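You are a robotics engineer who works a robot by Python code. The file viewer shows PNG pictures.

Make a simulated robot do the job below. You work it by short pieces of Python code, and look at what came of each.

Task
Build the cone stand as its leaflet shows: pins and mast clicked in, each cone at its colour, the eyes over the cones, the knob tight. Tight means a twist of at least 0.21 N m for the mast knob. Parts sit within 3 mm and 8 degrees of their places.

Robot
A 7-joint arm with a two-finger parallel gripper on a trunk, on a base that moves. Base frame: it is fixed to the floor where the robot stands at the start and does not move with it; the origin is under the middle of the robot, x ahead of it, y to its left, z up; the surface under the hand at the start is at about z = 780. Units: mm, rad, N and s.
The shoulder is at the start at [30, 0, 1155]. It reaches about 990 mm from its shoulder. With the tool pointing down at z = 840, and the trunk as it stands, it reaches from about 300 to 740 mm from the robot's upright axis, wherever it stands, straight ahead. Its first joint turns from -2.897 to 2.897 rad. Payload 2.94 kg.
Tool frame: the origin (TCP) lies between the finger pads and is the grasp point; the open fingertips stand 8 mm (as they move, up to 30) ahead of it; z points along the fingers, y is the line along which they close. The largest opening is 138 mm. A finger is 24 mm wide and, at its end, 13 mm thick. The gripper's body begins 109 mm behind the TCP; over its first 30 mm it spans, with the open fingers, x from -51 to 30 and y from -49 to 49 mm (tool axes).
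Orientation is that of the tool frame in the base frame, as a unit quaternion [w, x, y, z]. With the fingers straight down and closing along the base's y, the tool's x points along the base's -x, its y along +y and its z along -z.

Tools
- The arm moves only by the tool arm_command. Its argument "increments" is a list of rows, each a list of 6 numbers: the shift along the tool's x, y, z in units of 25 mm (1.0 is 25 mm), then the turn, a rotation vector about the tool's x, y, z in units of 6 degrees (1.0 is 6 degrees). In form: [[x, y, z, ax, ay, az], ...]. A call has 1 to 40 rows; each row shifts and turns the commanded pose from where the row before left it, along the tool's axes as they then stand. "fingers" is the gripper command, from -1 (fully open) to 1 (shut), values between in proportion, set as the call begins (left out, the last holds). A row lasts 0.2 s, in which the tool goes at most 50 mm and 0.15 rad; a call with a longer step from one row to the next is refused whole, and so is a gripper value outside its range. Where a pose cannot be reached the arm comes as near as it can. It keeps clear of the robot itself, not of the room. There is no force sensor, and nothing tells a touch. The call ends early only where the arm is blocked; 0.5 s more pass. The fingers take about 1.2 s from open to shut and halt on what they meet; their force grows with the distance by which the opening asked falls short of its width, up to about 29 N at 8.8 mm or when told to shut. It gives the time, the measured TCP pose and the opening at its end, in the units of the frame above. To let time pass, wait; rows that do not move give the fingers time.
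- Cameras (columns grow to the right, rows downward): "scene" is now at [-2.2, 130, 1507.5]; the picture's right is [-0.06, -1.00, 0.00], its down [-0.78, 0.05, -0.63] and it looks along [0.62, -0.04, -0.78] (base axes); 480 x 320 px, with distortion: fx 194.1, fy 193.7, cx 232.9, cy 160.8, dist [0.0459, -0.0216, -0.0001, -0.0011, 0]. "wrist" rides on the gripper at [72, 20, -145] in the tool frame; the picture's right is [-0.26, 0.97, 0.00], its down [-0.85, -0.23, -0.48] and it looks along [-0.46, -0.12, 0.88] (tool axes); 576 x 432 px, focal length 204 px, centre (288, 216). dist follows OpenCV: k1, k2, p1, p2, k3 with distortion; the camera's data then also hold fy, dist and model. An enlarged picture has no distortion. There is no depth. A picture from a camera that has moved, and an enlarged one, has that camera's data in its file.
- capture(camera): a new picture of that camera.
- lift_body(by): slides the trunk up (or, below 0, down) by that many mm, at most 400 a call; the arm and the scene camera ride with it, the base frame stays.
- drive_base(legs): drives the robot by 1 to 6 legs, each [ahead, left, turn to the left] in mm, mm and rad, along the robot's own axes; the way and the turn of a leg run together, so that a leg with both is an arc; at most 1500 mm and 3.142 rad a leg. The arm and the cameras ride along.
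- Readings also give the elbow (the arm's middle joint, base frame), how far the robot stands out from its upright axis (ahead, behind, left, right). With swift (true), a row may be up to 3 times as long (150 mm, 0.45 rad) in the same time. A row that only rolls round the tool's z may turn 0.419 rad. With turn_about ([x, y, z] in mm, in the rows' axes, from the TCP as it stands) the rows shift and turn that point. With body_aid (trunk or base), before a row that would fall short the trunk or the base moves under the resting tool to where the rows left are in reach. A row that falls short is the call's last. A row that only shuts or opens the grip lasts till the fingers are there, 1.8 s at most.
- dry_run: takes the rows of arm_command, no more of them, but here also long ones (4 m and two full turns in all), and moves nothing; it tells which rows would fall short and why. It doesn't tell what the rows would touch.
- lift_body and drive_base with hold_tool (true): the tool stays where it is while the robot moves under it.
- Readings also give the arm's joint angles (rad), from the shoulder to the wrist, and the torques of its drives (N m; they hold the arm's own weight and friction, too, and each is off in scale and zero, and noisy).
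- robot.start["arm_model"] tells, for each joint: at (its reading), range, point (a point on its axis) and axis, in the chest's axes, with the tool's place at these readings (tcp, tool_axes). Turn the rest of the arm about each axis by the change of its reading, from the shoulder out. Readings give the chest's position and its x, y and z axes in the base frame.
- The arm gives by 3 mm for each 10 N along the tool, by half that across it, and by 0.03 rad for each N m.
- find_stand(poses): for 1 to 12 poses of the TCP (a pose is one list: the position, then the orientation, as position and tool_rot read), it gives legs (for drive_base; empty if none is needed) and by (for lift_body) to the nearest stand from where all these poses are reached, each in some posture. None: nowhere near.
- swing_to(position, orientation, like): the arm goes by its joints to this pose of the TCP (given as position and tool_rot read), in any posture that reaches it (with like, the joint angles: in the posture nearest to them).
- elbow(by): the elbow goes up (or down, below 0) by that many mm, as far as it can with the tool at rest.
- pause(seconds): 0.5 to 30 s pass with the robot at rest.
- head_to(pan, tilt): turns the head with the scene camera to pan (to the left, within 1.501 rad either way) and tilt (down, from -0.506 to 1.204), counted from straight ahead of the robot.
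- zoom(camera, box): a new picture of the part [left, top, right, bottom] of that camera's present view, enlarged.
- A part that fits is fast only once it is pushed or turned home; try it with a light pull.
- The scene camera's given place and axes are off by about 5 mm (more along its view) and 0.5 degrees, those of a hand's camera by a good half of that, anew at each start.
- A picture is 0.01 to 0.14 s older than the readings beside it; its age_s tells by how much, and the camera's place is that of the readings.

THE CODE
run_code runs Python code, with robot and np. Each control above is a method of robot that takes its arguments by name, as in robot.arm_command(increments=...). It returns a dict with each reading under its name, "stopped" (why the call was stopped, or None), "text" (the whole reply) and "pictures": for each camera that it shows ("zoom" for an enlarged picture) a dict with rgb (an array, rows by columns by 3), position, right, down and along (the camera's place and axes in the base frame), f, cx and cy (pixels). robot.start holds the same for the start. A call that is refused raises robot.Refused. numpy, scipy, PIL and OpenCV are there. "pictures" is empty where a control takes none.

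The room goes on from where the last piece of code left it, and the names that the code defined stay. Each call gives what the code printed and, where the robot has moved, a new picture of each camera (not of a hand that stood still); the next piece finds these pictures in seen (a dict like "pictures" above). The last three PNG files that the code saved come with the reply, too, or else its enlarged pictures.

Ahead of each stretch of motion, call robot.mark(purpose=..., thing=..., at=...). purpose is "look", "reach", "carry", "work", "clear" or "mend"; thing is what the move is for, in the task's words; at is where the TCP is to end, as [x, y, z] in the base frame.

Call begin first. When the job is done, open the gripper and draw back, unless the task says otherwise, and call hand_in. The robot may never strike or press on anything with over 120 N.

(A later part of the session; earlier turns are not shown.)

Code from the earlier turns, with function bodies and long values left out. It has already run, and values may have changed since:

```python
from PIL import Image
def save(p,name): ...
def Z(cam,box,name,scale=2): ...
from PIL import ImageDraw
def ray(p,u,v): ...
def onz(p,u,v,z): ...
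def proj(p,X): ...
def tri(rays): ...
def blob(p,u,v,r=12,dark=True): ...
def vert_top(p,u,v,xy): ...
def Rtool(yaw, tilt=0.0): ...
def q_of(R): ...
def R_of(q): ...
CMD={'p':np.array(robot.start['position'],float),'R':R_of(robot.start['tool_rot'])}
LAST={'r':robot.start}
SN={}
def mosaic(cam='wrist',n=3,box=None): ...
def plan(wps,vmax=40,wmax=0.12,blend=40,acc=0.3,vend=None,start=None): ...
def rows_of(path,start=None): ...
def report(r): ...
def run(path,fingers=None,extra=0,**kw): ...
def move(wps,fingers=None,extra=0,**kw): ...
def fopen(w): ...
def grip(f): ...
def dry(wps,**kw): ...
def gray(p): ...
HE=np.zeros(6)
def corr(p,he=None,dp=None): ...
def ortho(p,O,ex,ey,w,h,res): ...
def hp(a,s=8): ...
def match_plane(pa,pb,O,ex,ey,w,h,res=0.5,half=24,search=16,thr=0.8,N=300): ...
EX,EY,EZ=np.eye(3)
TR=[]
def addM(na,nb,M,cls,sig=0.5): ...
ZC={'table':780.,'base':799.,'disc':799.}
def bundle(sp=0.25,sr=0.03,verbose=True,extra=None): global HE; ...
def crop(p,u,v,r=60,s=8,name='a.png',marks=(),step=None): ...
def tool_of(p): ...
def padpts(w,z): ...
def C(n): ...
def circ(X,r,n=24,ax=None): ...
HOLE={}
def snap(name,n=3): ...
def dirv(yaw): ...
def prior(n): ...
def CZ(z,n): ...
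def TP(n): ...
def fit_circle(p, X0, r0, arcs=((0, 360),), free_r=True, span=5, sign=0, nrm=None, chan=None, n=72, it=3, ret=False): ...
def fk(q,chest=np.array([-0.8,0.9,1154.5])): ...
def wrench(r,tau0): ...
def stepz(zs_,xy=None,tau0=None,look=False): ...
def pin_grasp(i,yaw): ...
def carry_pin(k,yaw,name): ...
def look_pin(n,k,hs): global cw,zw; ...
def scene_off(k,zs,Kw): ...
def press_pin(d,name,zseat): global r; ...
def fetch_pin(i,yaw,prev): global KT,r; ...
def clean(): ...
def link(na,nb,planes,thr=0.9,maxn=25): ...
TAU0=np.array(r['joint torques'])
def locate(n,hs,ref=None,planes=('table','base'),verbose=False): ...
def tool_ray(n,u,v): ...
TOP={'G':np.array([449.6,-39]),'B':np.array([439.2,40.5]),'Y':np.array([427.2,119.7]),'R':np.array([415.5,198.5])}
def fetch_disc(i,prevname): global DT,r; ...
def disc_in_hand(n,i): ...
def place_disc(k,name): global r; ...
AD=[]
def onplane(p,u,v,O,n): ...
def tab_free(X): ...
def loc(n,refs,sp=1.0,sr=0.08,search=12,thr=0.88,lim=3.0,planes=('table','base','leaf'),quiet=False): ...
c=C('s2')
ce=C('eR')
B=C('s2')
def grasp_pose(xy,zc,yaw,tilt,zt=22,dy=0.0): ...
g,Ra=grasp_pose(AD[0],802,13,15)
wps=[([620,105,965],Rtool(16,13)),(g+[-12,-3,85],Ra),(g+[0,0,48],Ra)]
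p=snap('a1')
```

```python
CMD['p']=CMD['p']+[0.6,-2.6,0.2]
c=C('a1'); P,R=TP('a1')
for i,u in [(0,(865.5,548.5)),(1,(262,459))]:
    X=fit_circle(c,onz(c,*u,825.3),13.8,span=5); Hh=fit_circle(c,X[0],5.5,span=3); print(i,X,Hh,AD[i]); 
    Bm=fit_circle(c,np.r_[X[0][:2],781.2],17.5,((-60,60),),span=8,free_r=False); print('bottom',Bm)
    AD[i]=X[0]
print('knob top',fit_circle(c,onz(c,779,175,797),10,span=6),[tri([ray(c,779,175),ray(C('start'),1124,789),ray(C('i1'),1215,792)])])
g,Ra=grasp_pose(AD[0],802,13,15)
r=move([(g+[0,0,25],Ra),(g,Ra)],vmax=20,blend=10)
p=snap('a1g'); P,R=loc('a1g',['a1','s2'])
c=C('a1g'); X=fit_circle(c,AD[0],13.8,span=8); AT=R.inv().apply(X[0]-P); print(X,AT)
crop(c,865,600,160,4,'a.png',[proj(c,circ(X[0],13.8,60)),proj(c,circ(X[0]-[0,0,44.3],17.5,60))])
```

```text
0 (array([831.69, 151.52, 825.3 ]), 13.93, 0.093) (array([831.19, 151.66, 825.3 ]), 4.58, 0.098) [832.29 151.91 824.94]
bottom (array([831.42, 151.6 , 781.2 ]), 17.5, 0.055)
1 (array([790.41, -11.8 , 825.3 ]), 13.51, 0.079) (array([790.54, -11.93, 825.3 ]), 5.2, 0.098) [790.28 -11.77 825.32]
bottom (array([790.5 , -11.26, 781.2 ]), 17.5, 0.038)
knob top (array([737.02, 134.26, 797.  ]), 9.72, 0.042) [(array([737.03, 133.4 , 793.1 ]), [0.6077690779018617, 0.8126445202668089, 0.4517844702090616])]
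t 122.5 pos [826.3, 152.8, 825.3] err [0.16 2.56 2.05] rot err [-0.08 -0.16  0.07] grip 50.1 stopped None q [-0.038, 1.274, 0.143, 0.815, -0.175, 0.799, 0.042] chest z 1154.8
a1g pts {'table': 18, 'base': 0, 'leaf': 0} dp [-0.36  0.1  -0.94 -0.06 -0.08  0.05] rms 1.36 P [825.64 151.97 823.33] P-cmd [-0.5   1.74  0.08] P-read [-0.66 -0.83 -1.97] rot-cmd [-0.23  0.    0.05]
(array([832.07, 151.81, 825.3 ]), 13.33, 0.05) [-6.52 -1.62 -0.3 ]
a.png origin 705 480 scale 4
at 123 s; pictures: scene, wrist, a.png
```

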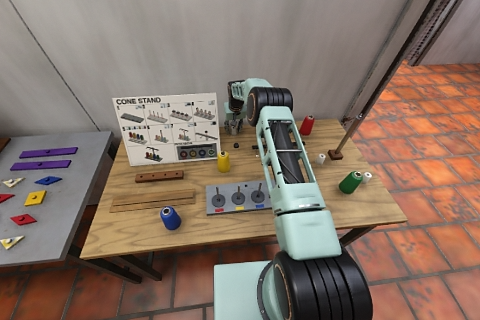

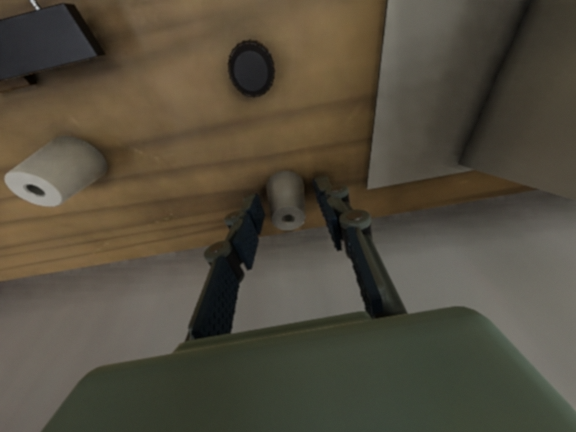

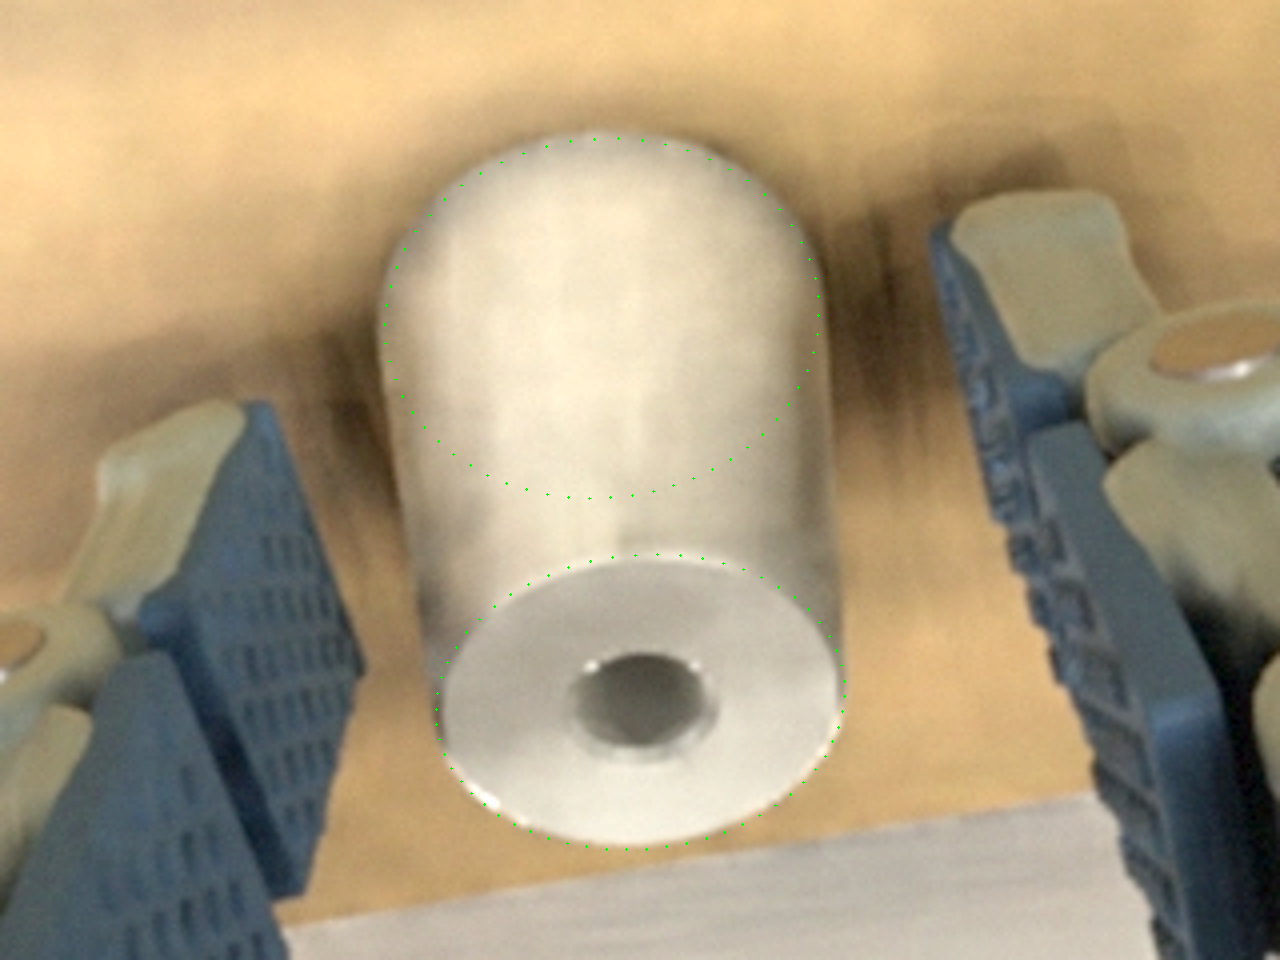

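```python
CMD['p']=CMD['p']+[-0.3,1.0,0]
grip(fopen(18))
p=snap('a1c'); p['free']=False; P,R=loc('a1c',['a1g','a1'])
c=C('a1c'); X=fit_circle(c,AD[0],13.5,span=10); Bm=fit_circle(c,np.r_[X[0][:2],781.2],17.8,((-60,60),),span=8,free_r=False); print(X,Bm)
AT=R.inv().apply(X[0]-P); AB=R.inv().apply(np.r_[Bm[0][:2],780.8]-P); print(AT,AB)
crop(c,865,600,160,4,'b.png',[proj(c,circ(X[0],13.5,60)),proj(c,circ(Bm[0],17.8,60))])
Rr=Rtool(24,15); tg=np.r_[TOP['R'],901+30]-Rr.apply(AB); print(tg)
p0=CMD['p'].copy()
wps=[(np.r_[p0[:2]+[-8,-2],905],Ra),([620,115,985],Rtool(17,15)),(np.r_[tg[:2],985],Rr),(tg,Rr)]
dry(wps+[(tg-[0,0,125],Rr)],blend=[45,80,10,1])
robot.mark(purpose='carry',thing='insert 1 onto the red pin',at=[tg[0],tg[1],849])
r=move(wps,blend=[45,80,10],extra=1)
p=snap('bR'); loc('bR',['s2','start','i4']); save(p,'a.png')
```

```text
t 123.3 pos [826.2, 152.8, 825.3] err [0.36 1.56 2.05] rot err [-0.08 -0.16  0.07] grip 31.2 stopped None q [-0.038, 1.274, 0.143, 0.815, -0.175, 0.799, 0.042] chest z 1154.8
a1c pts {'table': 39, 'base': 0, 'leaf': 6} dp [-0.25 -0.67 -1.39 -0.05 -0.06  0.06] rms 1.07 P [825.64 151.96 823.39] P-cmd [-0.2   0.73  0.14] P-read [-0.56 -0.84 -1.91] rot-cmd [-0.22  0.02  0.06]
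(array([831.67, 153.  , 825.3 ]), 13.41, 0.139) (array([831.33, 152.96, 781.2 ]), 17.8, 0.055)
[-6.39 -0.36 -0.27] [ 5.4  -0.16 42.64]
b.png origin 705 480 scale 4
[412.96 197.94 973.58]
20 rows: every row is in reach
t 127.1 pos [412.7, 198.3, 974.1] err [-0.26  0.36  0.52] rot err [-0.09 -0.05 -0.26] grip 31.2 stopped None q [-0.23, 0.127, 0.255, 2.428, -0.234, 0.34, 0.377] chest z 1154.8
bR pts {'table': 75, 'base': 31, 'leaf': 61} dp [-0.33  0.2  -0.03 -0.02 -0.02  0.02] rms 0.74 P [412.24 198.37 973.52] P-cmd [-0.71  0.43 -0.06] P-read [-0.46  0.07 -0.58] rot-cmd [-0.11 -0.03 -0.21]
at 127 s; pictures: scene, wrist, b.png, a.png
```

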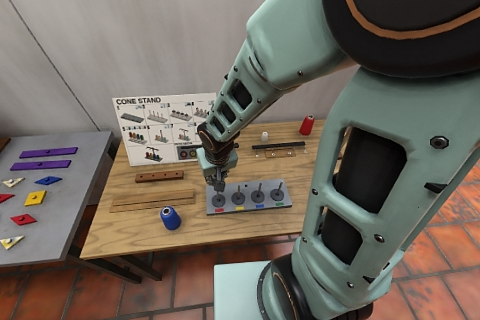

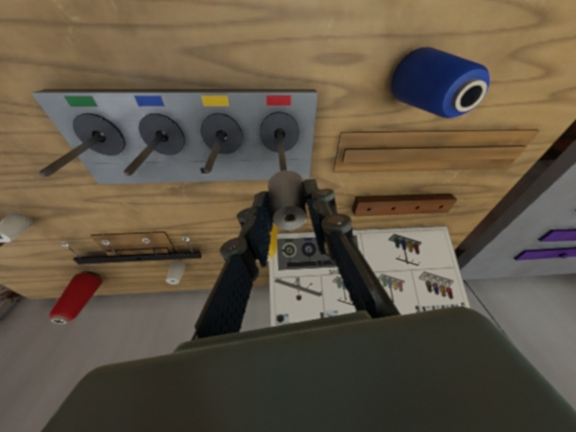

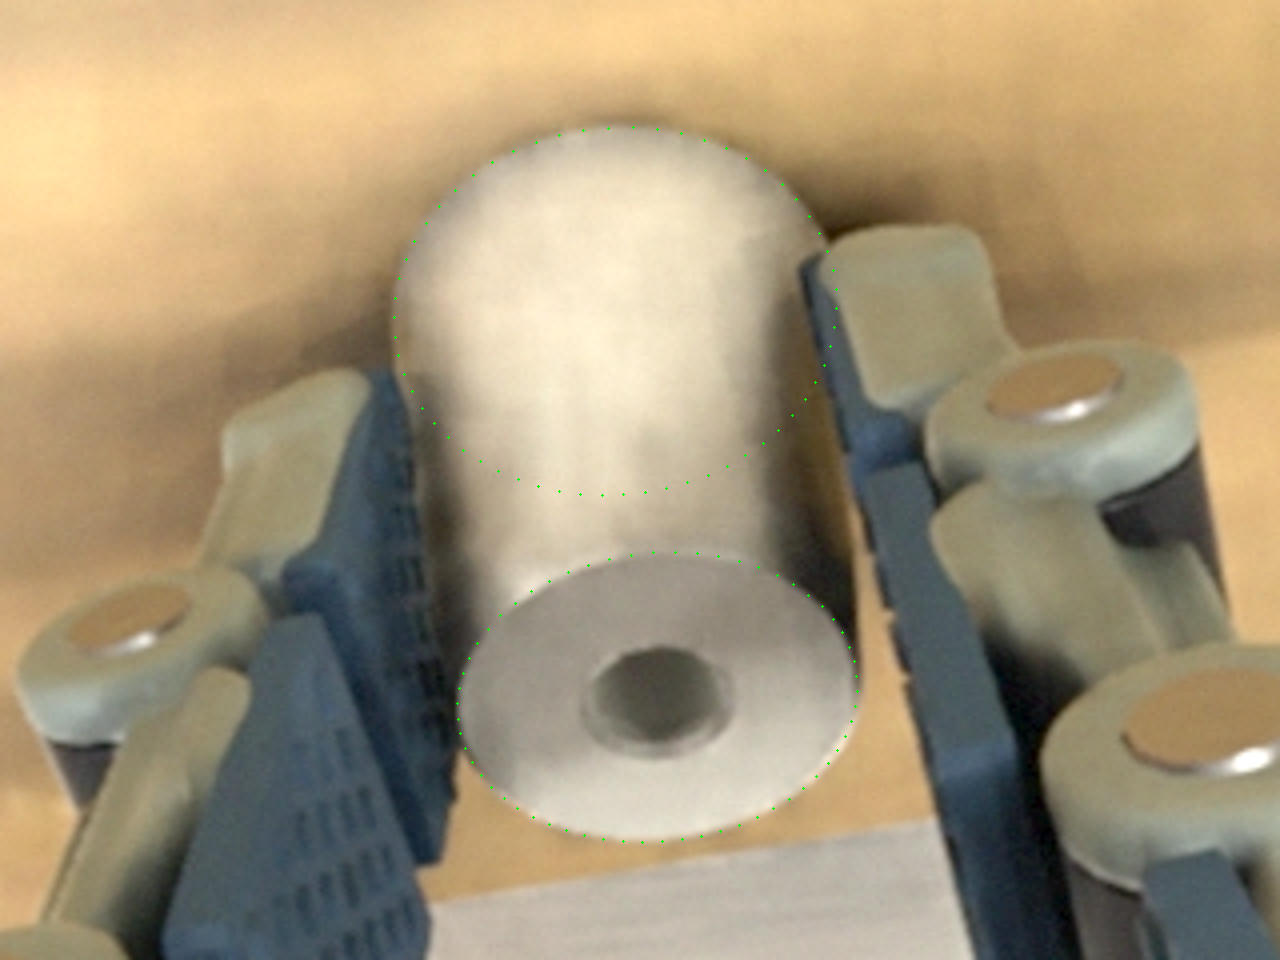

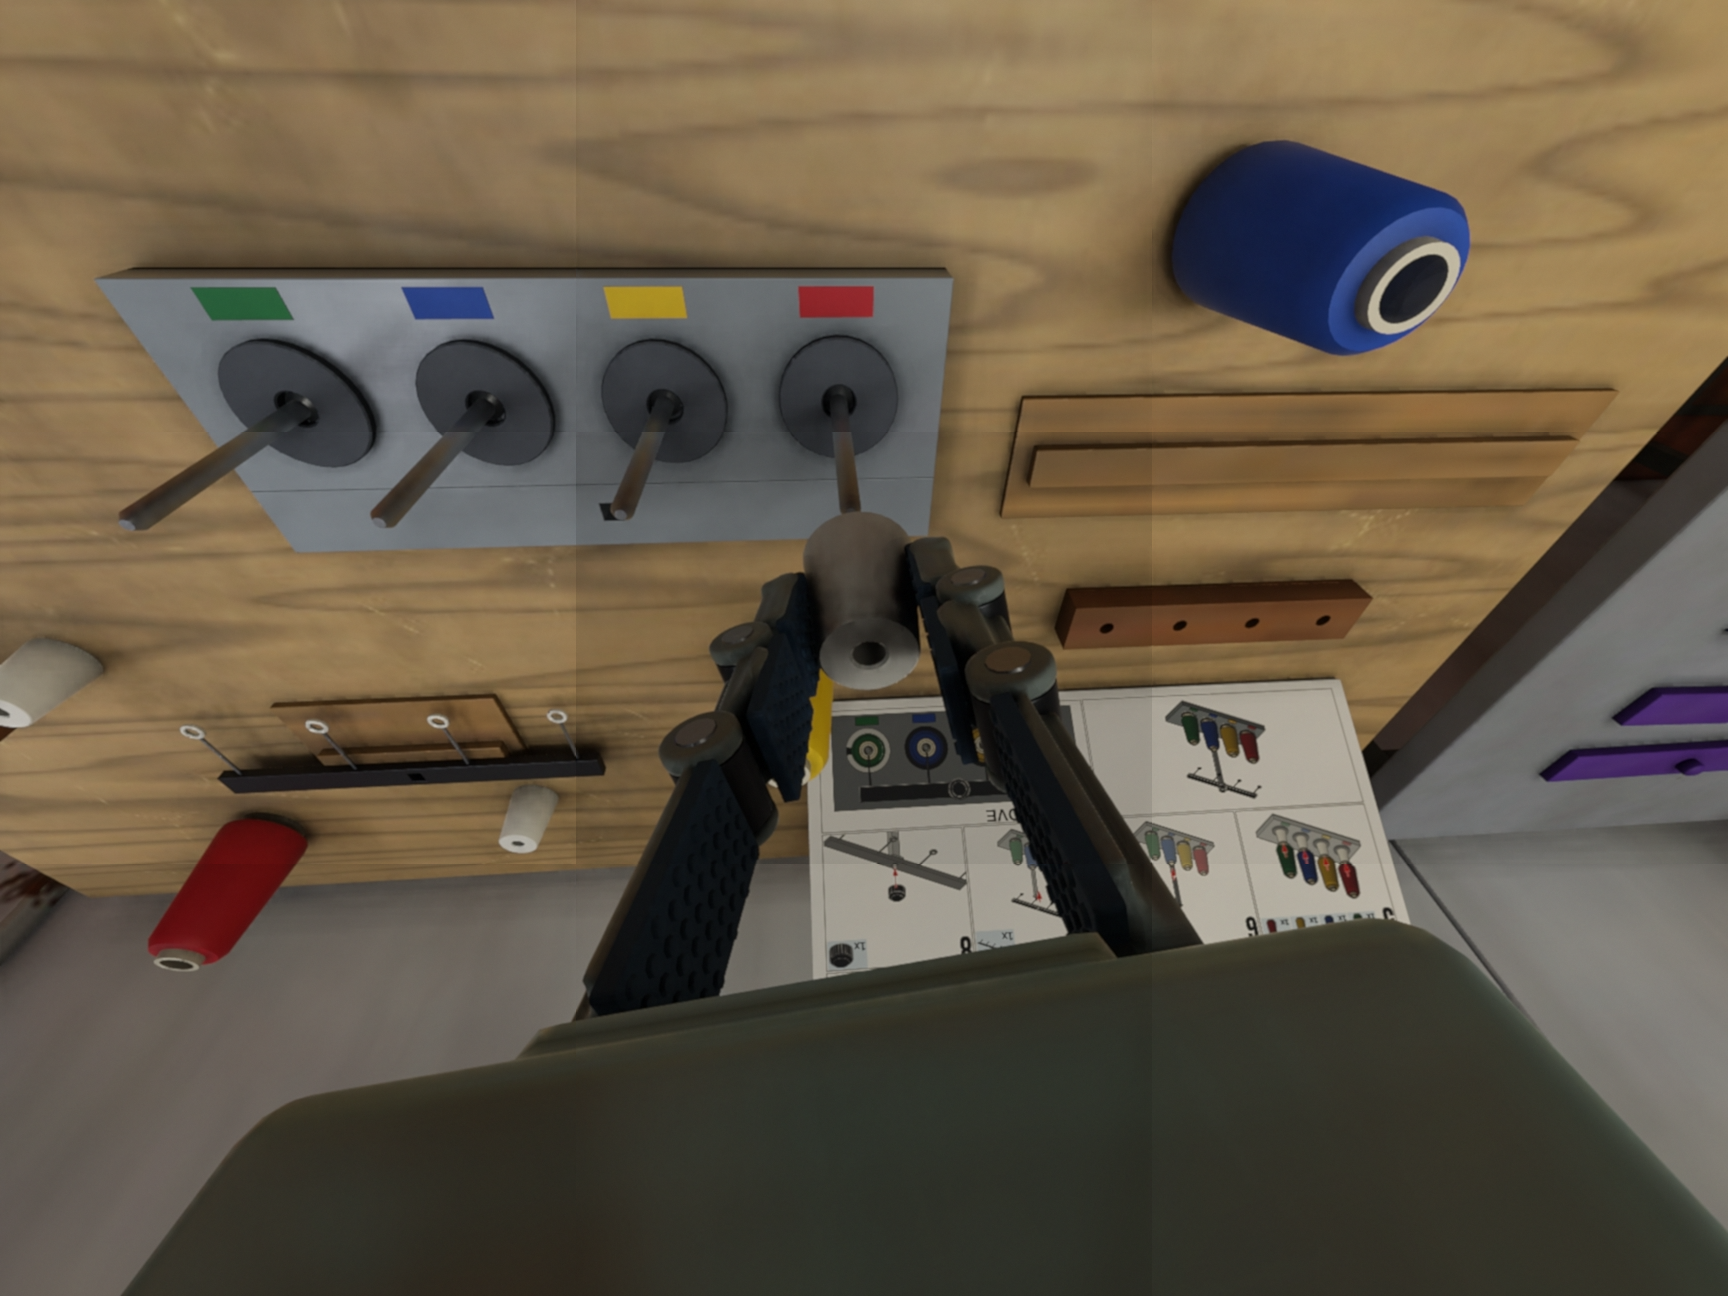

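```python
c=C('bR'); P,R=TP('bR'); cs=C('s2')
for k,u,v in [('G',(91,104),(128,524)),('B',(451,169),(379,521)),('Y',(771,217),(619,514))]:
    b1=blob(cs,*u,13,dark=False); b2=blob(c,*v,9,dark=False); print(k,tri([ray(cs,*b1[:2]),ray(c,*b2[:2])]),TOP[k])
def in_hand(n):
    c=C(n); P,R=TP(n); X=fit_circle(c,P+R.apply(AT),13.5,span=6); Bm=fit_circle(c,P+R.apply(AB)+[0,0,.4],17.8,((-55,55),),span=6,free_r=False)
    print('top',X,'pred',P+R.apply(AT),'bottom',Bm,'pred',P+R.apply(AB))
    crop(c,865,560,160,4,'a.png',[proj(c,circ(X[0],13.5,60)),proj(c,circ(Bm[0],17.8,60))]+[proj(c,np.r_[TOP[k]*f+HOLE[k][:2]*(1-f),800.7+100.3*f]) for k in 'GBYR' for f in (1,.8,.6,.4)])
    return X[0],Bm[0]
Xt,Xb=in_hand('bR')
```

```text
G (array([450.97, -38.51, 902.16]), [0.05466422245288854, 0.05466422245281884]) [451.22 -39.8 ]
B (array([440.5 ,  40.64, 903.7 ]), [0.21514367796755948, 0.21514367796755177]) [440.97  39.51]
Y (array([428.23, 120.01, 903.31]), [0.13130513441612882, 0.13130513441598243]) [428.37 119.75]
top (array([417.64, 200.39, 975.44]), 13.44, 0.096) pred [417.97 200.51 975.44] bottom (array([417.45, 200.24, 931.34]), 17.8, 0.016) pred [417.65 200.49 930.94]
a.png origin 705 440 scale 4
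at 127 s; pictures: a.png
```

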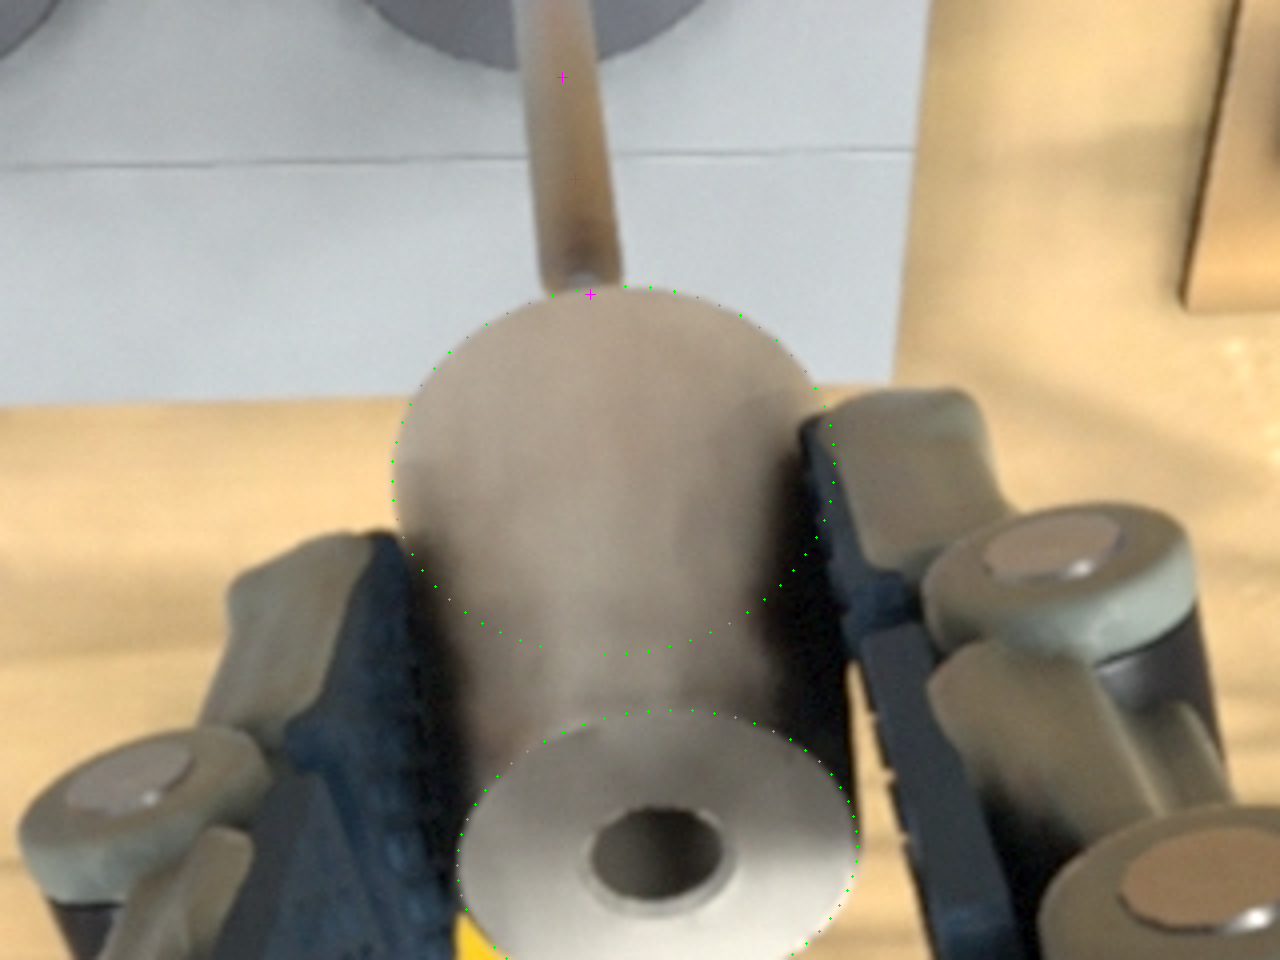

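```python
tiles=[]
for n in ('s2','bR'):
    row=[]
    for k in 'GBYR':
        c=C(n); u=proj(c,np.r_[TOP[k],901]); x0,y0=int(u[0])-20,int(u[1])-20
        im=Image.fromarray(SN[n]['rgb']).crop((x0,y0,x0+40,y0+40)).resize((320,320),Image.BICUBIC); d=ImageDraw.Draw(im)
        for q in proj(c,circ(np.r_[TOP[k],901],2,16)): x,y=(q-[x0,y0])*8; d.ellipse([x-1,y-1,x+1,y+1],fill=(0,255,0))
        row.append(np.array(im)); print(n,k,x0,y0)
    tiles.append(np.hstack(row))
Image.fromarray(np.vstack(tiles)).save('a.png')
```

```text
s2 G 68 85
s2 B 430 150
s2 Y 751 197
s2 R 1034 250
bR G 104 506
bR B 358 503
bR Y 600 495
bR R 832 493
at 127 s; pictures: a.png
```

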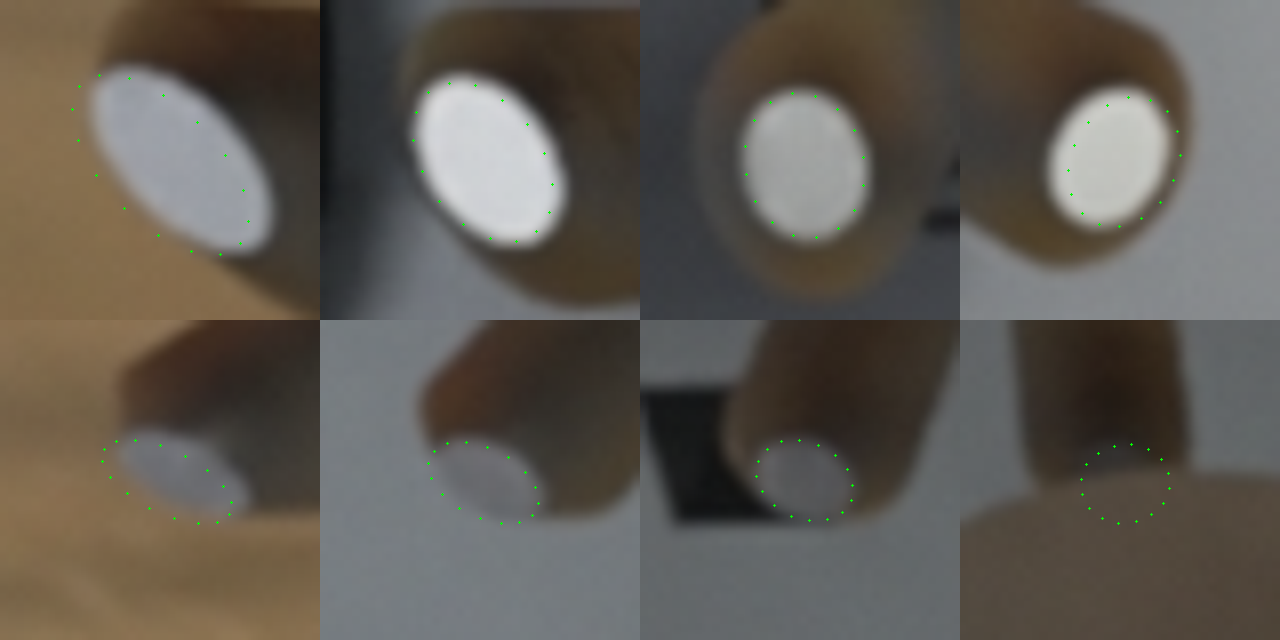

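```python
for k,u in dict(G=(90.75,105),B=(451.4,170),Y=(771.75,217.5),R=(1052.6,269.75)).items(): TOP[k]=onz(C('s2'),*u,900.9)[:2]
print(TOP)
def thread(k,Xb,zrest,name,ztip=900.9,stop=2.5):
    global r,TAU0
    R_=CMD['R']; p0=CMD['p'].copy(); o=p0-Xb   # command = bottom centre + o
    TAU0=np.array(LAST['r']['joint torques'])
    a=TOP[k]+o[:2]
    path=plan([(np.r_[a,ztip+o[2]+10],R_),(np.r_[a,ztip+o[2]-8],R_)],vmax=9,blend=4,acc=0.5)
    r=run(path); F=wrench(r,TAU0); print('F',F)
    if r['position'][2]-CMD['p'][2]>3.5: print('RESISTS'); return False
    b=(0.7*HOLE[k][:2]+0.3*TOP[k])+o[:2]
    r=move([(np.r_[b,zrest+o[2]],R_)],vmax=18); print('F',wrench(r,TAU0))
    return True
ok=thread('R',Xb-[0,0,.4],806.7,'insert 1')
zw=Z('wrist',[216,146,360,254],'a.png'); zs=Z('scene',[195,170,255,210],'b.png')
```

```text
{'G': array([450.93, -39.25]), 'B': array([440.84,  39.71]), 'Y': array([428.31, 119.77]), 'R': array([418.36, 199.57])}
t 128.8 pos [414.0, 199.1, 935.7] err [0.14 1.83 0.16] rot err [-0.1  -0.06 -0.15] grip 31.2 stopped None q [-0.33, 0.241, 0.154, 2.445, -0.387, 0.215, 0.529] chest z 1154.8
F [-2.64 -0.38  4.52]
t 131.0 pos [412.2, 196.9, 850.3] err [0.09 0.46 0.96] rot err [-0.08 -0.17 -0.15] grip 31.2 stopped None q [-0.651, 0.524, -0.19, 2.454, -0.468, -0.098, 0.656] chest z 1154.8
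F [-4.9  -2.67  9.4 ]
at 131 s; pictures: scene, wrist, a.png, b.png
```

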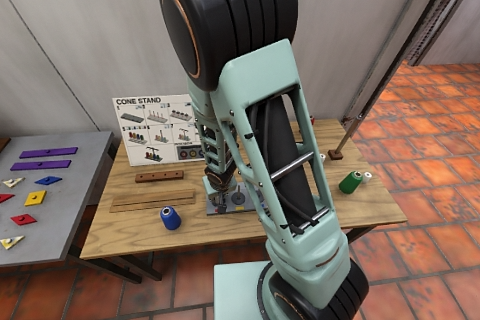

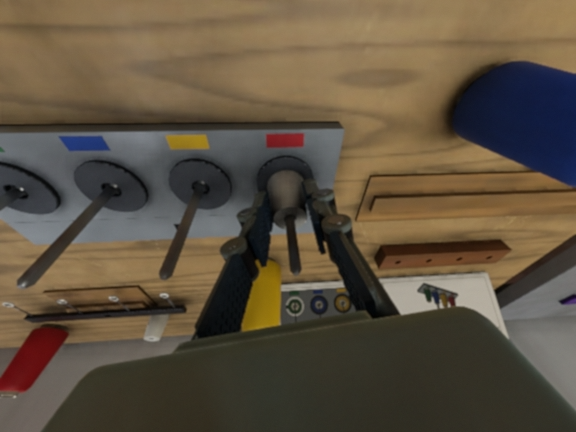

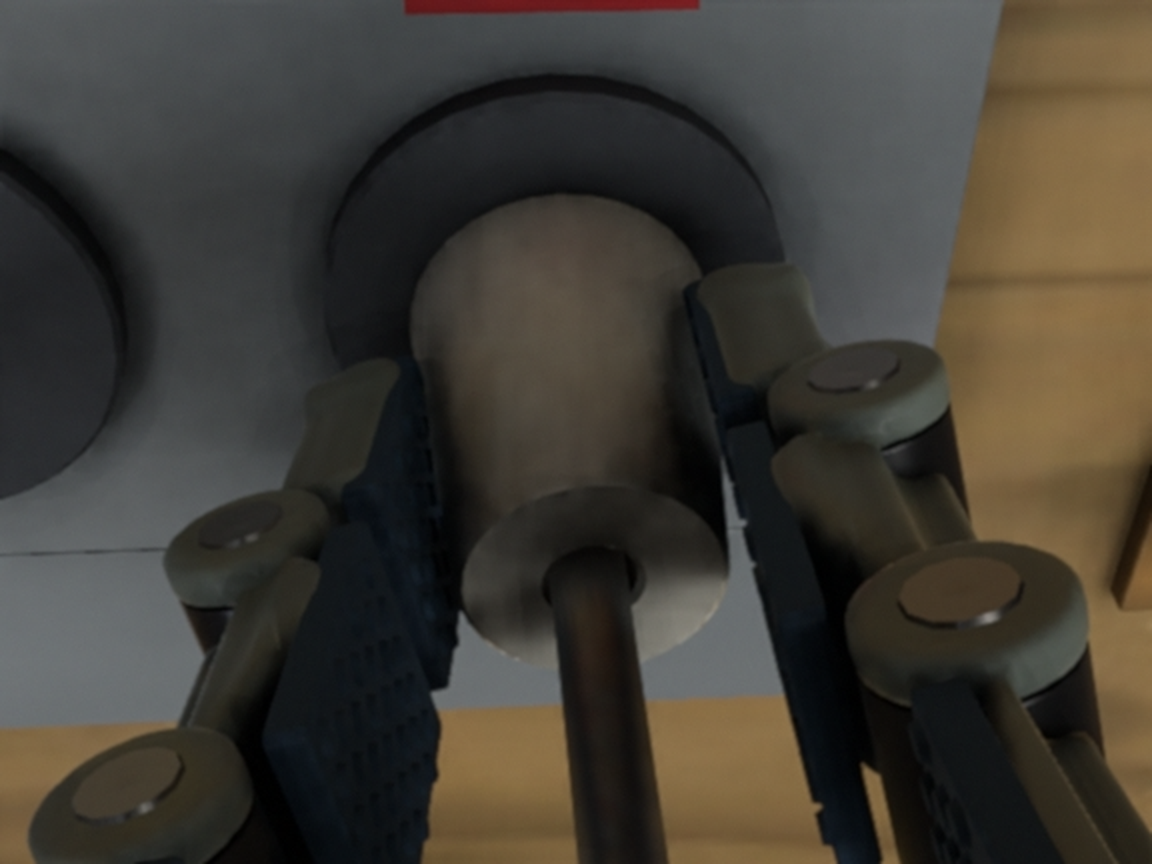

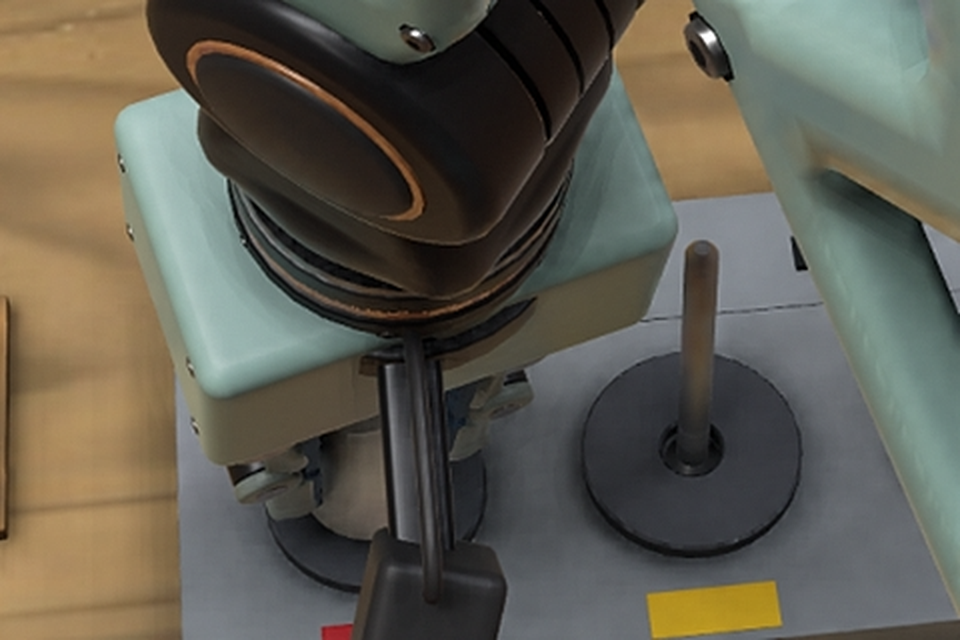

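```python
def release(name,w,ztop=945):
    p0=CMD['p'].copy(); robot.mark(purpose='clear',thing=name,at=[p0[0],p0[1],ztop]); grip(fopen(w)); Z('wrist',[216,146,360,254],'b.png',1); return p0
def at_insert(i,n,refs):
    global AT,AB
    p=snap(n); P,R=loc(n,refs); c=C(n); X=fit_circle(c,AD[i],13.5,span=14); X=fit_circle(c,X[0],13.5,span=4); print(X,'in tool',R.inv().apply(X[0]-P))
    crop(c,865,600,160,4,'a.png',[proj(c,circ(X[0],13.5,60))]); AD[i]=X[0]
p0=release('insert 1',50)
g,Ra=grasp_pose(AD[1],802,4,6,dy=-0.3)
wps=[(np.r_[p0[:2],965],CMD['R']),(g+[-25,8,115],Ra),(g+[0,0,50],Ra),(g,Ra)]
robot.mark(purpose='reach',thing='insert 2',at=list(g))
r=move(wps,blend=[25,60,20])
at_insert(1,'a2g',['a1','bR','eB','start'])
```

```text
t 132.0 pos [412.6, 198.4, 848.6] err [ 0.49  1.96 -0.74] rot err [-0.06 -0.28 -0.15] grip 50.3 stopped None q [-0.656, 0.527, -0.194, 2.456, -0.464, -0.103, 0.654] chest z 1154.7
t 136.5 pos [787.3, -9.1, 823.1] err [-0.79  2.56 -0.78] rot err [ 0.25 -0.07  0.03] grip 50.3 stopped None q [0.206, 1.218, 0.176, 0.916, -0.192, 0.916, -0.012] chest z 1154.6
a2g pts {'table': 8, 'base': 0, 'leaf': 0} dp [-0.13  0.35 -0.23 -0.09  0.03 -0.08] rms 1.8 P [787.09  -9.72 822.96] P-cmd [-1.    1.94 -0.92] P-read [-0.21 -0.62 -0.14] rot-cmd [ 0.05  0.11 -0.05]
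(array([791.04, -11.04, 825.3 ]), 13.68, 0.15) in tool [-4.07 -1.59 -1.93]
a.png origin 705 480 scale 4
at 136 s; pictures: scene, wrist, b.png, a.png
```

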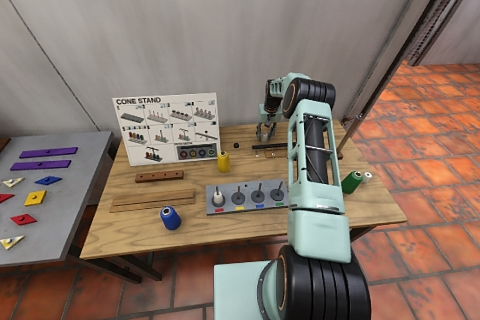

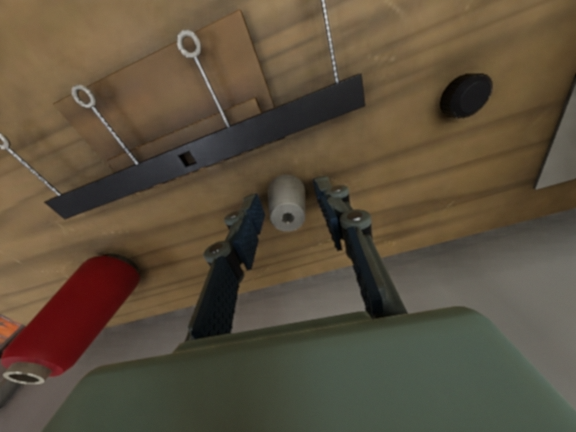

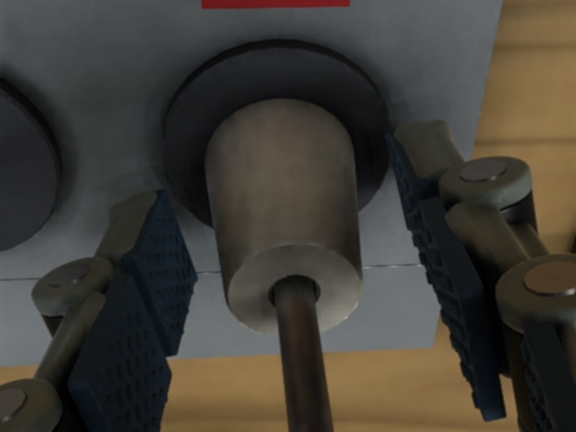

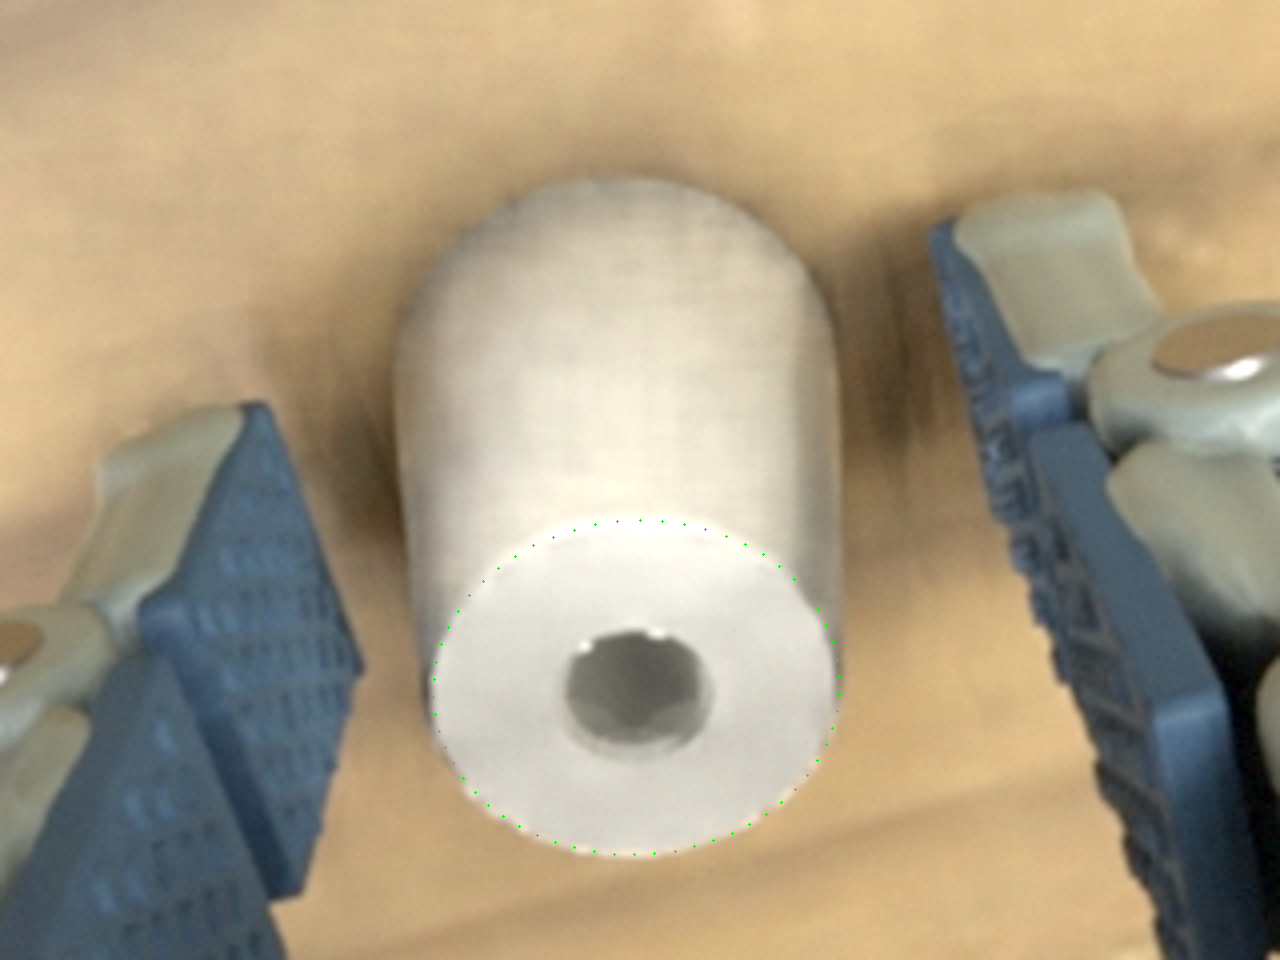

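```python
CMD['p']=CMD['p']+[-0.4,1.2,0]
def take_insert(i,n,ref):
    global AT,AB
    grip(fopen(18))
    p=snap(n); p['free']=False; P,R=loc(n,[ref])
    c=C(n); X=fit_circle(c,AD[i],13.5,span=10); X=fit_circle(c,X[0],13.5,span=4); Bm=fit_circle(c,np.r_[X[0][:2],781.2],17.8,((-55,55),),span=6,free_r=False); print(X,Bm)
    AT=R.inv().apply(X[0]-P); AB=R.inv().apply(np.r_[Bm[0][:2],780.8]-P); print(AT,AB)
def carry_insert(k,Rr,mid,name,n,refs,blend):
    global r
    tg=np.r_[TOP[k],901+30]-Rr.apply(AB)
    robot.mark(purpose='carry',thing=name,at=[tg[0],tg[1],849])
    r=move(mid+[(np.r_[tg[:2],985],Rr),(tg,Rr)],blend=blend,extra=1)
    p=snap(n); loc(n,refs); return in_hand(n)
take_insert(1,'a2c','a2g')
p0=CMD['p'].copy(); Rr=Rtool(16,6)
Xt,Xb=carry_insert('Y',Rr,[(np.r_[p0[:2]+[-8,0],920],Ra),([600,60,985],Rtool(12,6))],'insert 2 onto the yellow pin','bY',['bR','s2'],[50,80,10])
```

```text
t 137.2 pos [787.3, -9.1, 823.1] err [-0.39  1.36 -0.78] rot err [ 0.25 -0.07  0.03] grip 32.3 stopped None q [0.206, 1.218, 0.176, 0.916, -0.192, 0.916, -0.012] chest z 1154.6
a2c pts {'table': 25, 'base': 0, 'leaf': 0} dp [ 0.17 -0.68  0.04 -0.05  0.02 -0.07] rms 0.84 P [787.07 -10.06 822.93] P-cmd [-0.62  0.39 -0.95] P-read [-0.23 -0.96 -0.17] rot-cmd [ 0.09  0.08 -0.03]
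(array([791.3 , -10.15, 825.3 ]), 13.47, 0.106) (array([791.24,  -9.28, 781.2 ]), 17.8, 0.313)
[-4.44 -0.38 -1.92] [ 0.16  0.43 42.34]
t 140.9 pos [423.9, 116.8, 973.4] err [-0.42 -1.38  0.27] rot err [ 0.07  0.11 -0.11] grip 32.3 stopped None q [0.12, 0.155, 0.365, 2.368, -0.115, 0.529, 0.157] chest z 1155.3
bY pts {'table': 44, 'base': 26, 'leaf': 50} dp [-0.55  0.13  0.22 -0.08  0.03  0.02] rms 0.73 P [423.39 117.51 973.3 ] P-cmd [-0.93 -0.67  0.17] P-read [-0.51  0.71 -0.1 ] rot-cmd [ 0.22  0.26 -0.03]
top (array([427.44, 118.41, 975.65]), 13.48, 0.131) pred [427.56 118.3  975.65] bottom (array([426.67, 118.29, 931.56]), 17.8, 0.006) pred [427.19 119.26 931.16]
a.png origin 705 440 scale 4
at 141 s; pictures: scene, wrist, a.png
```

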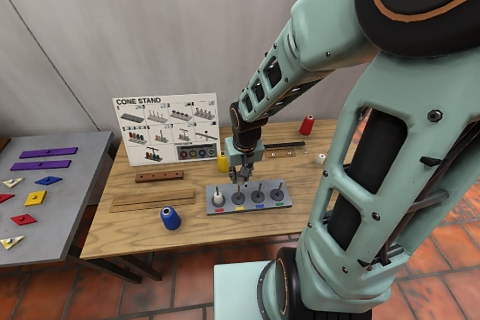

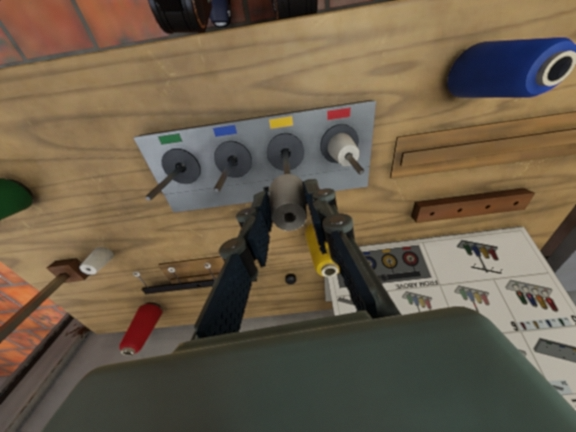

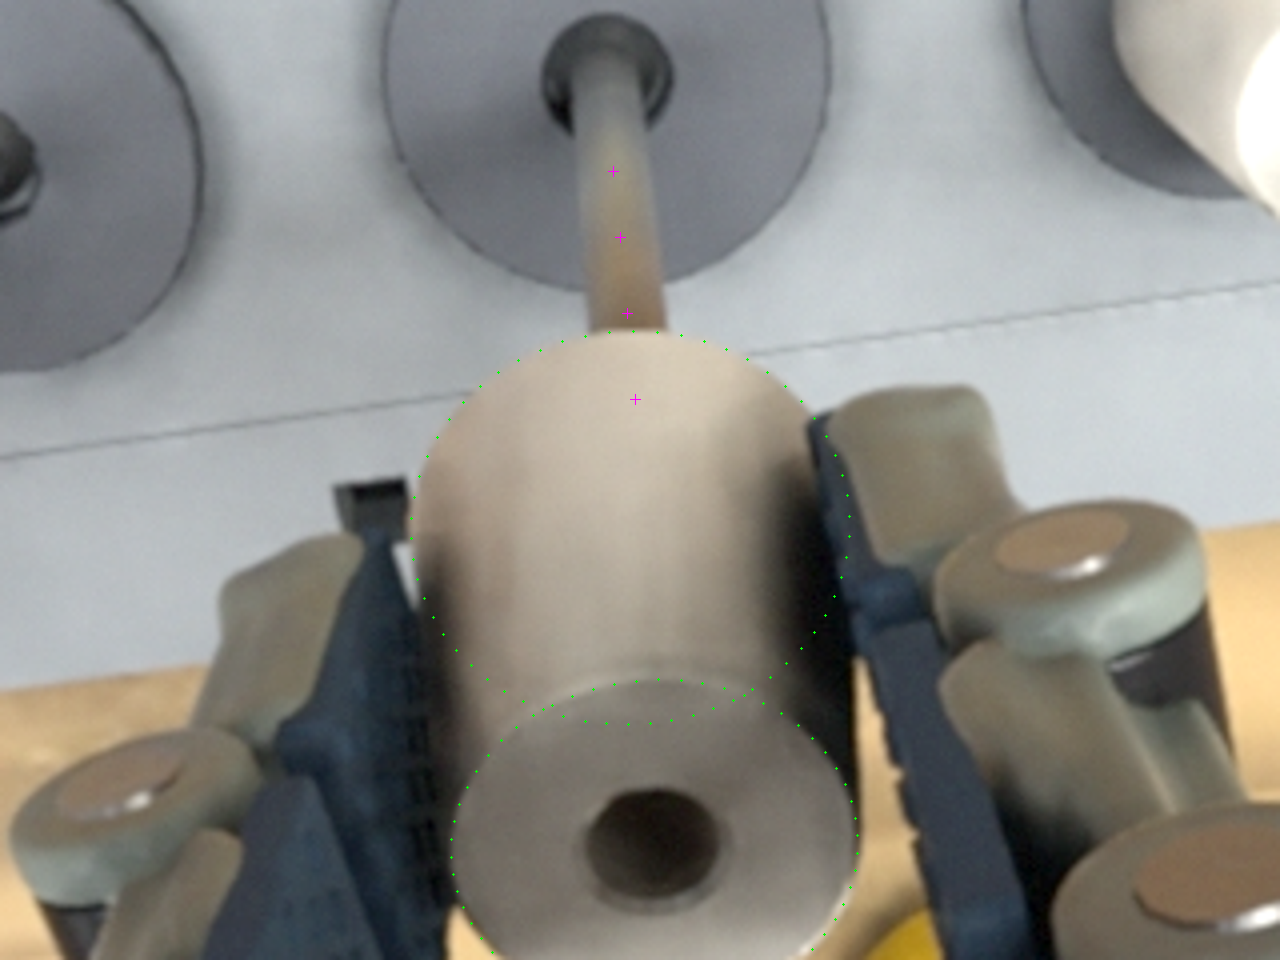

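```python
ok=thread('Y',Xb-[-0.2,-0.3,.4],806.7,'insert 2')
zw=Z('wrist',[216,146,360,254],'a.png')
c=C('bY'); save(SN['bY'],'b.png')
```

```text
t 142.6 pos [425.5, 119.2, 934.7] err [-0.26 -0.17 -0.17] rot err [0.2  0.01 0.01] grip 32.3 stopped None q [0.063, 0.265, 0.316, 2.386, -0.216, 0.407, 0.257] chest z 1155.3
F [-1.64 -0.73  2.09]
t 144.6 pos [425.4, 119.0, 849.8] err [0.35 0.02 1.13] rot err [ 0.08 -0.01  0.  ] grip 32.3 stopped None q [-0.138, 0.517, 0.098, 2.393, -0.374, 0.14, 0.41] chest z 1155.9
F [-3.73 -1.22  5.52]
at 145 s; pictures: scene, wrist, a.png, b.png
```

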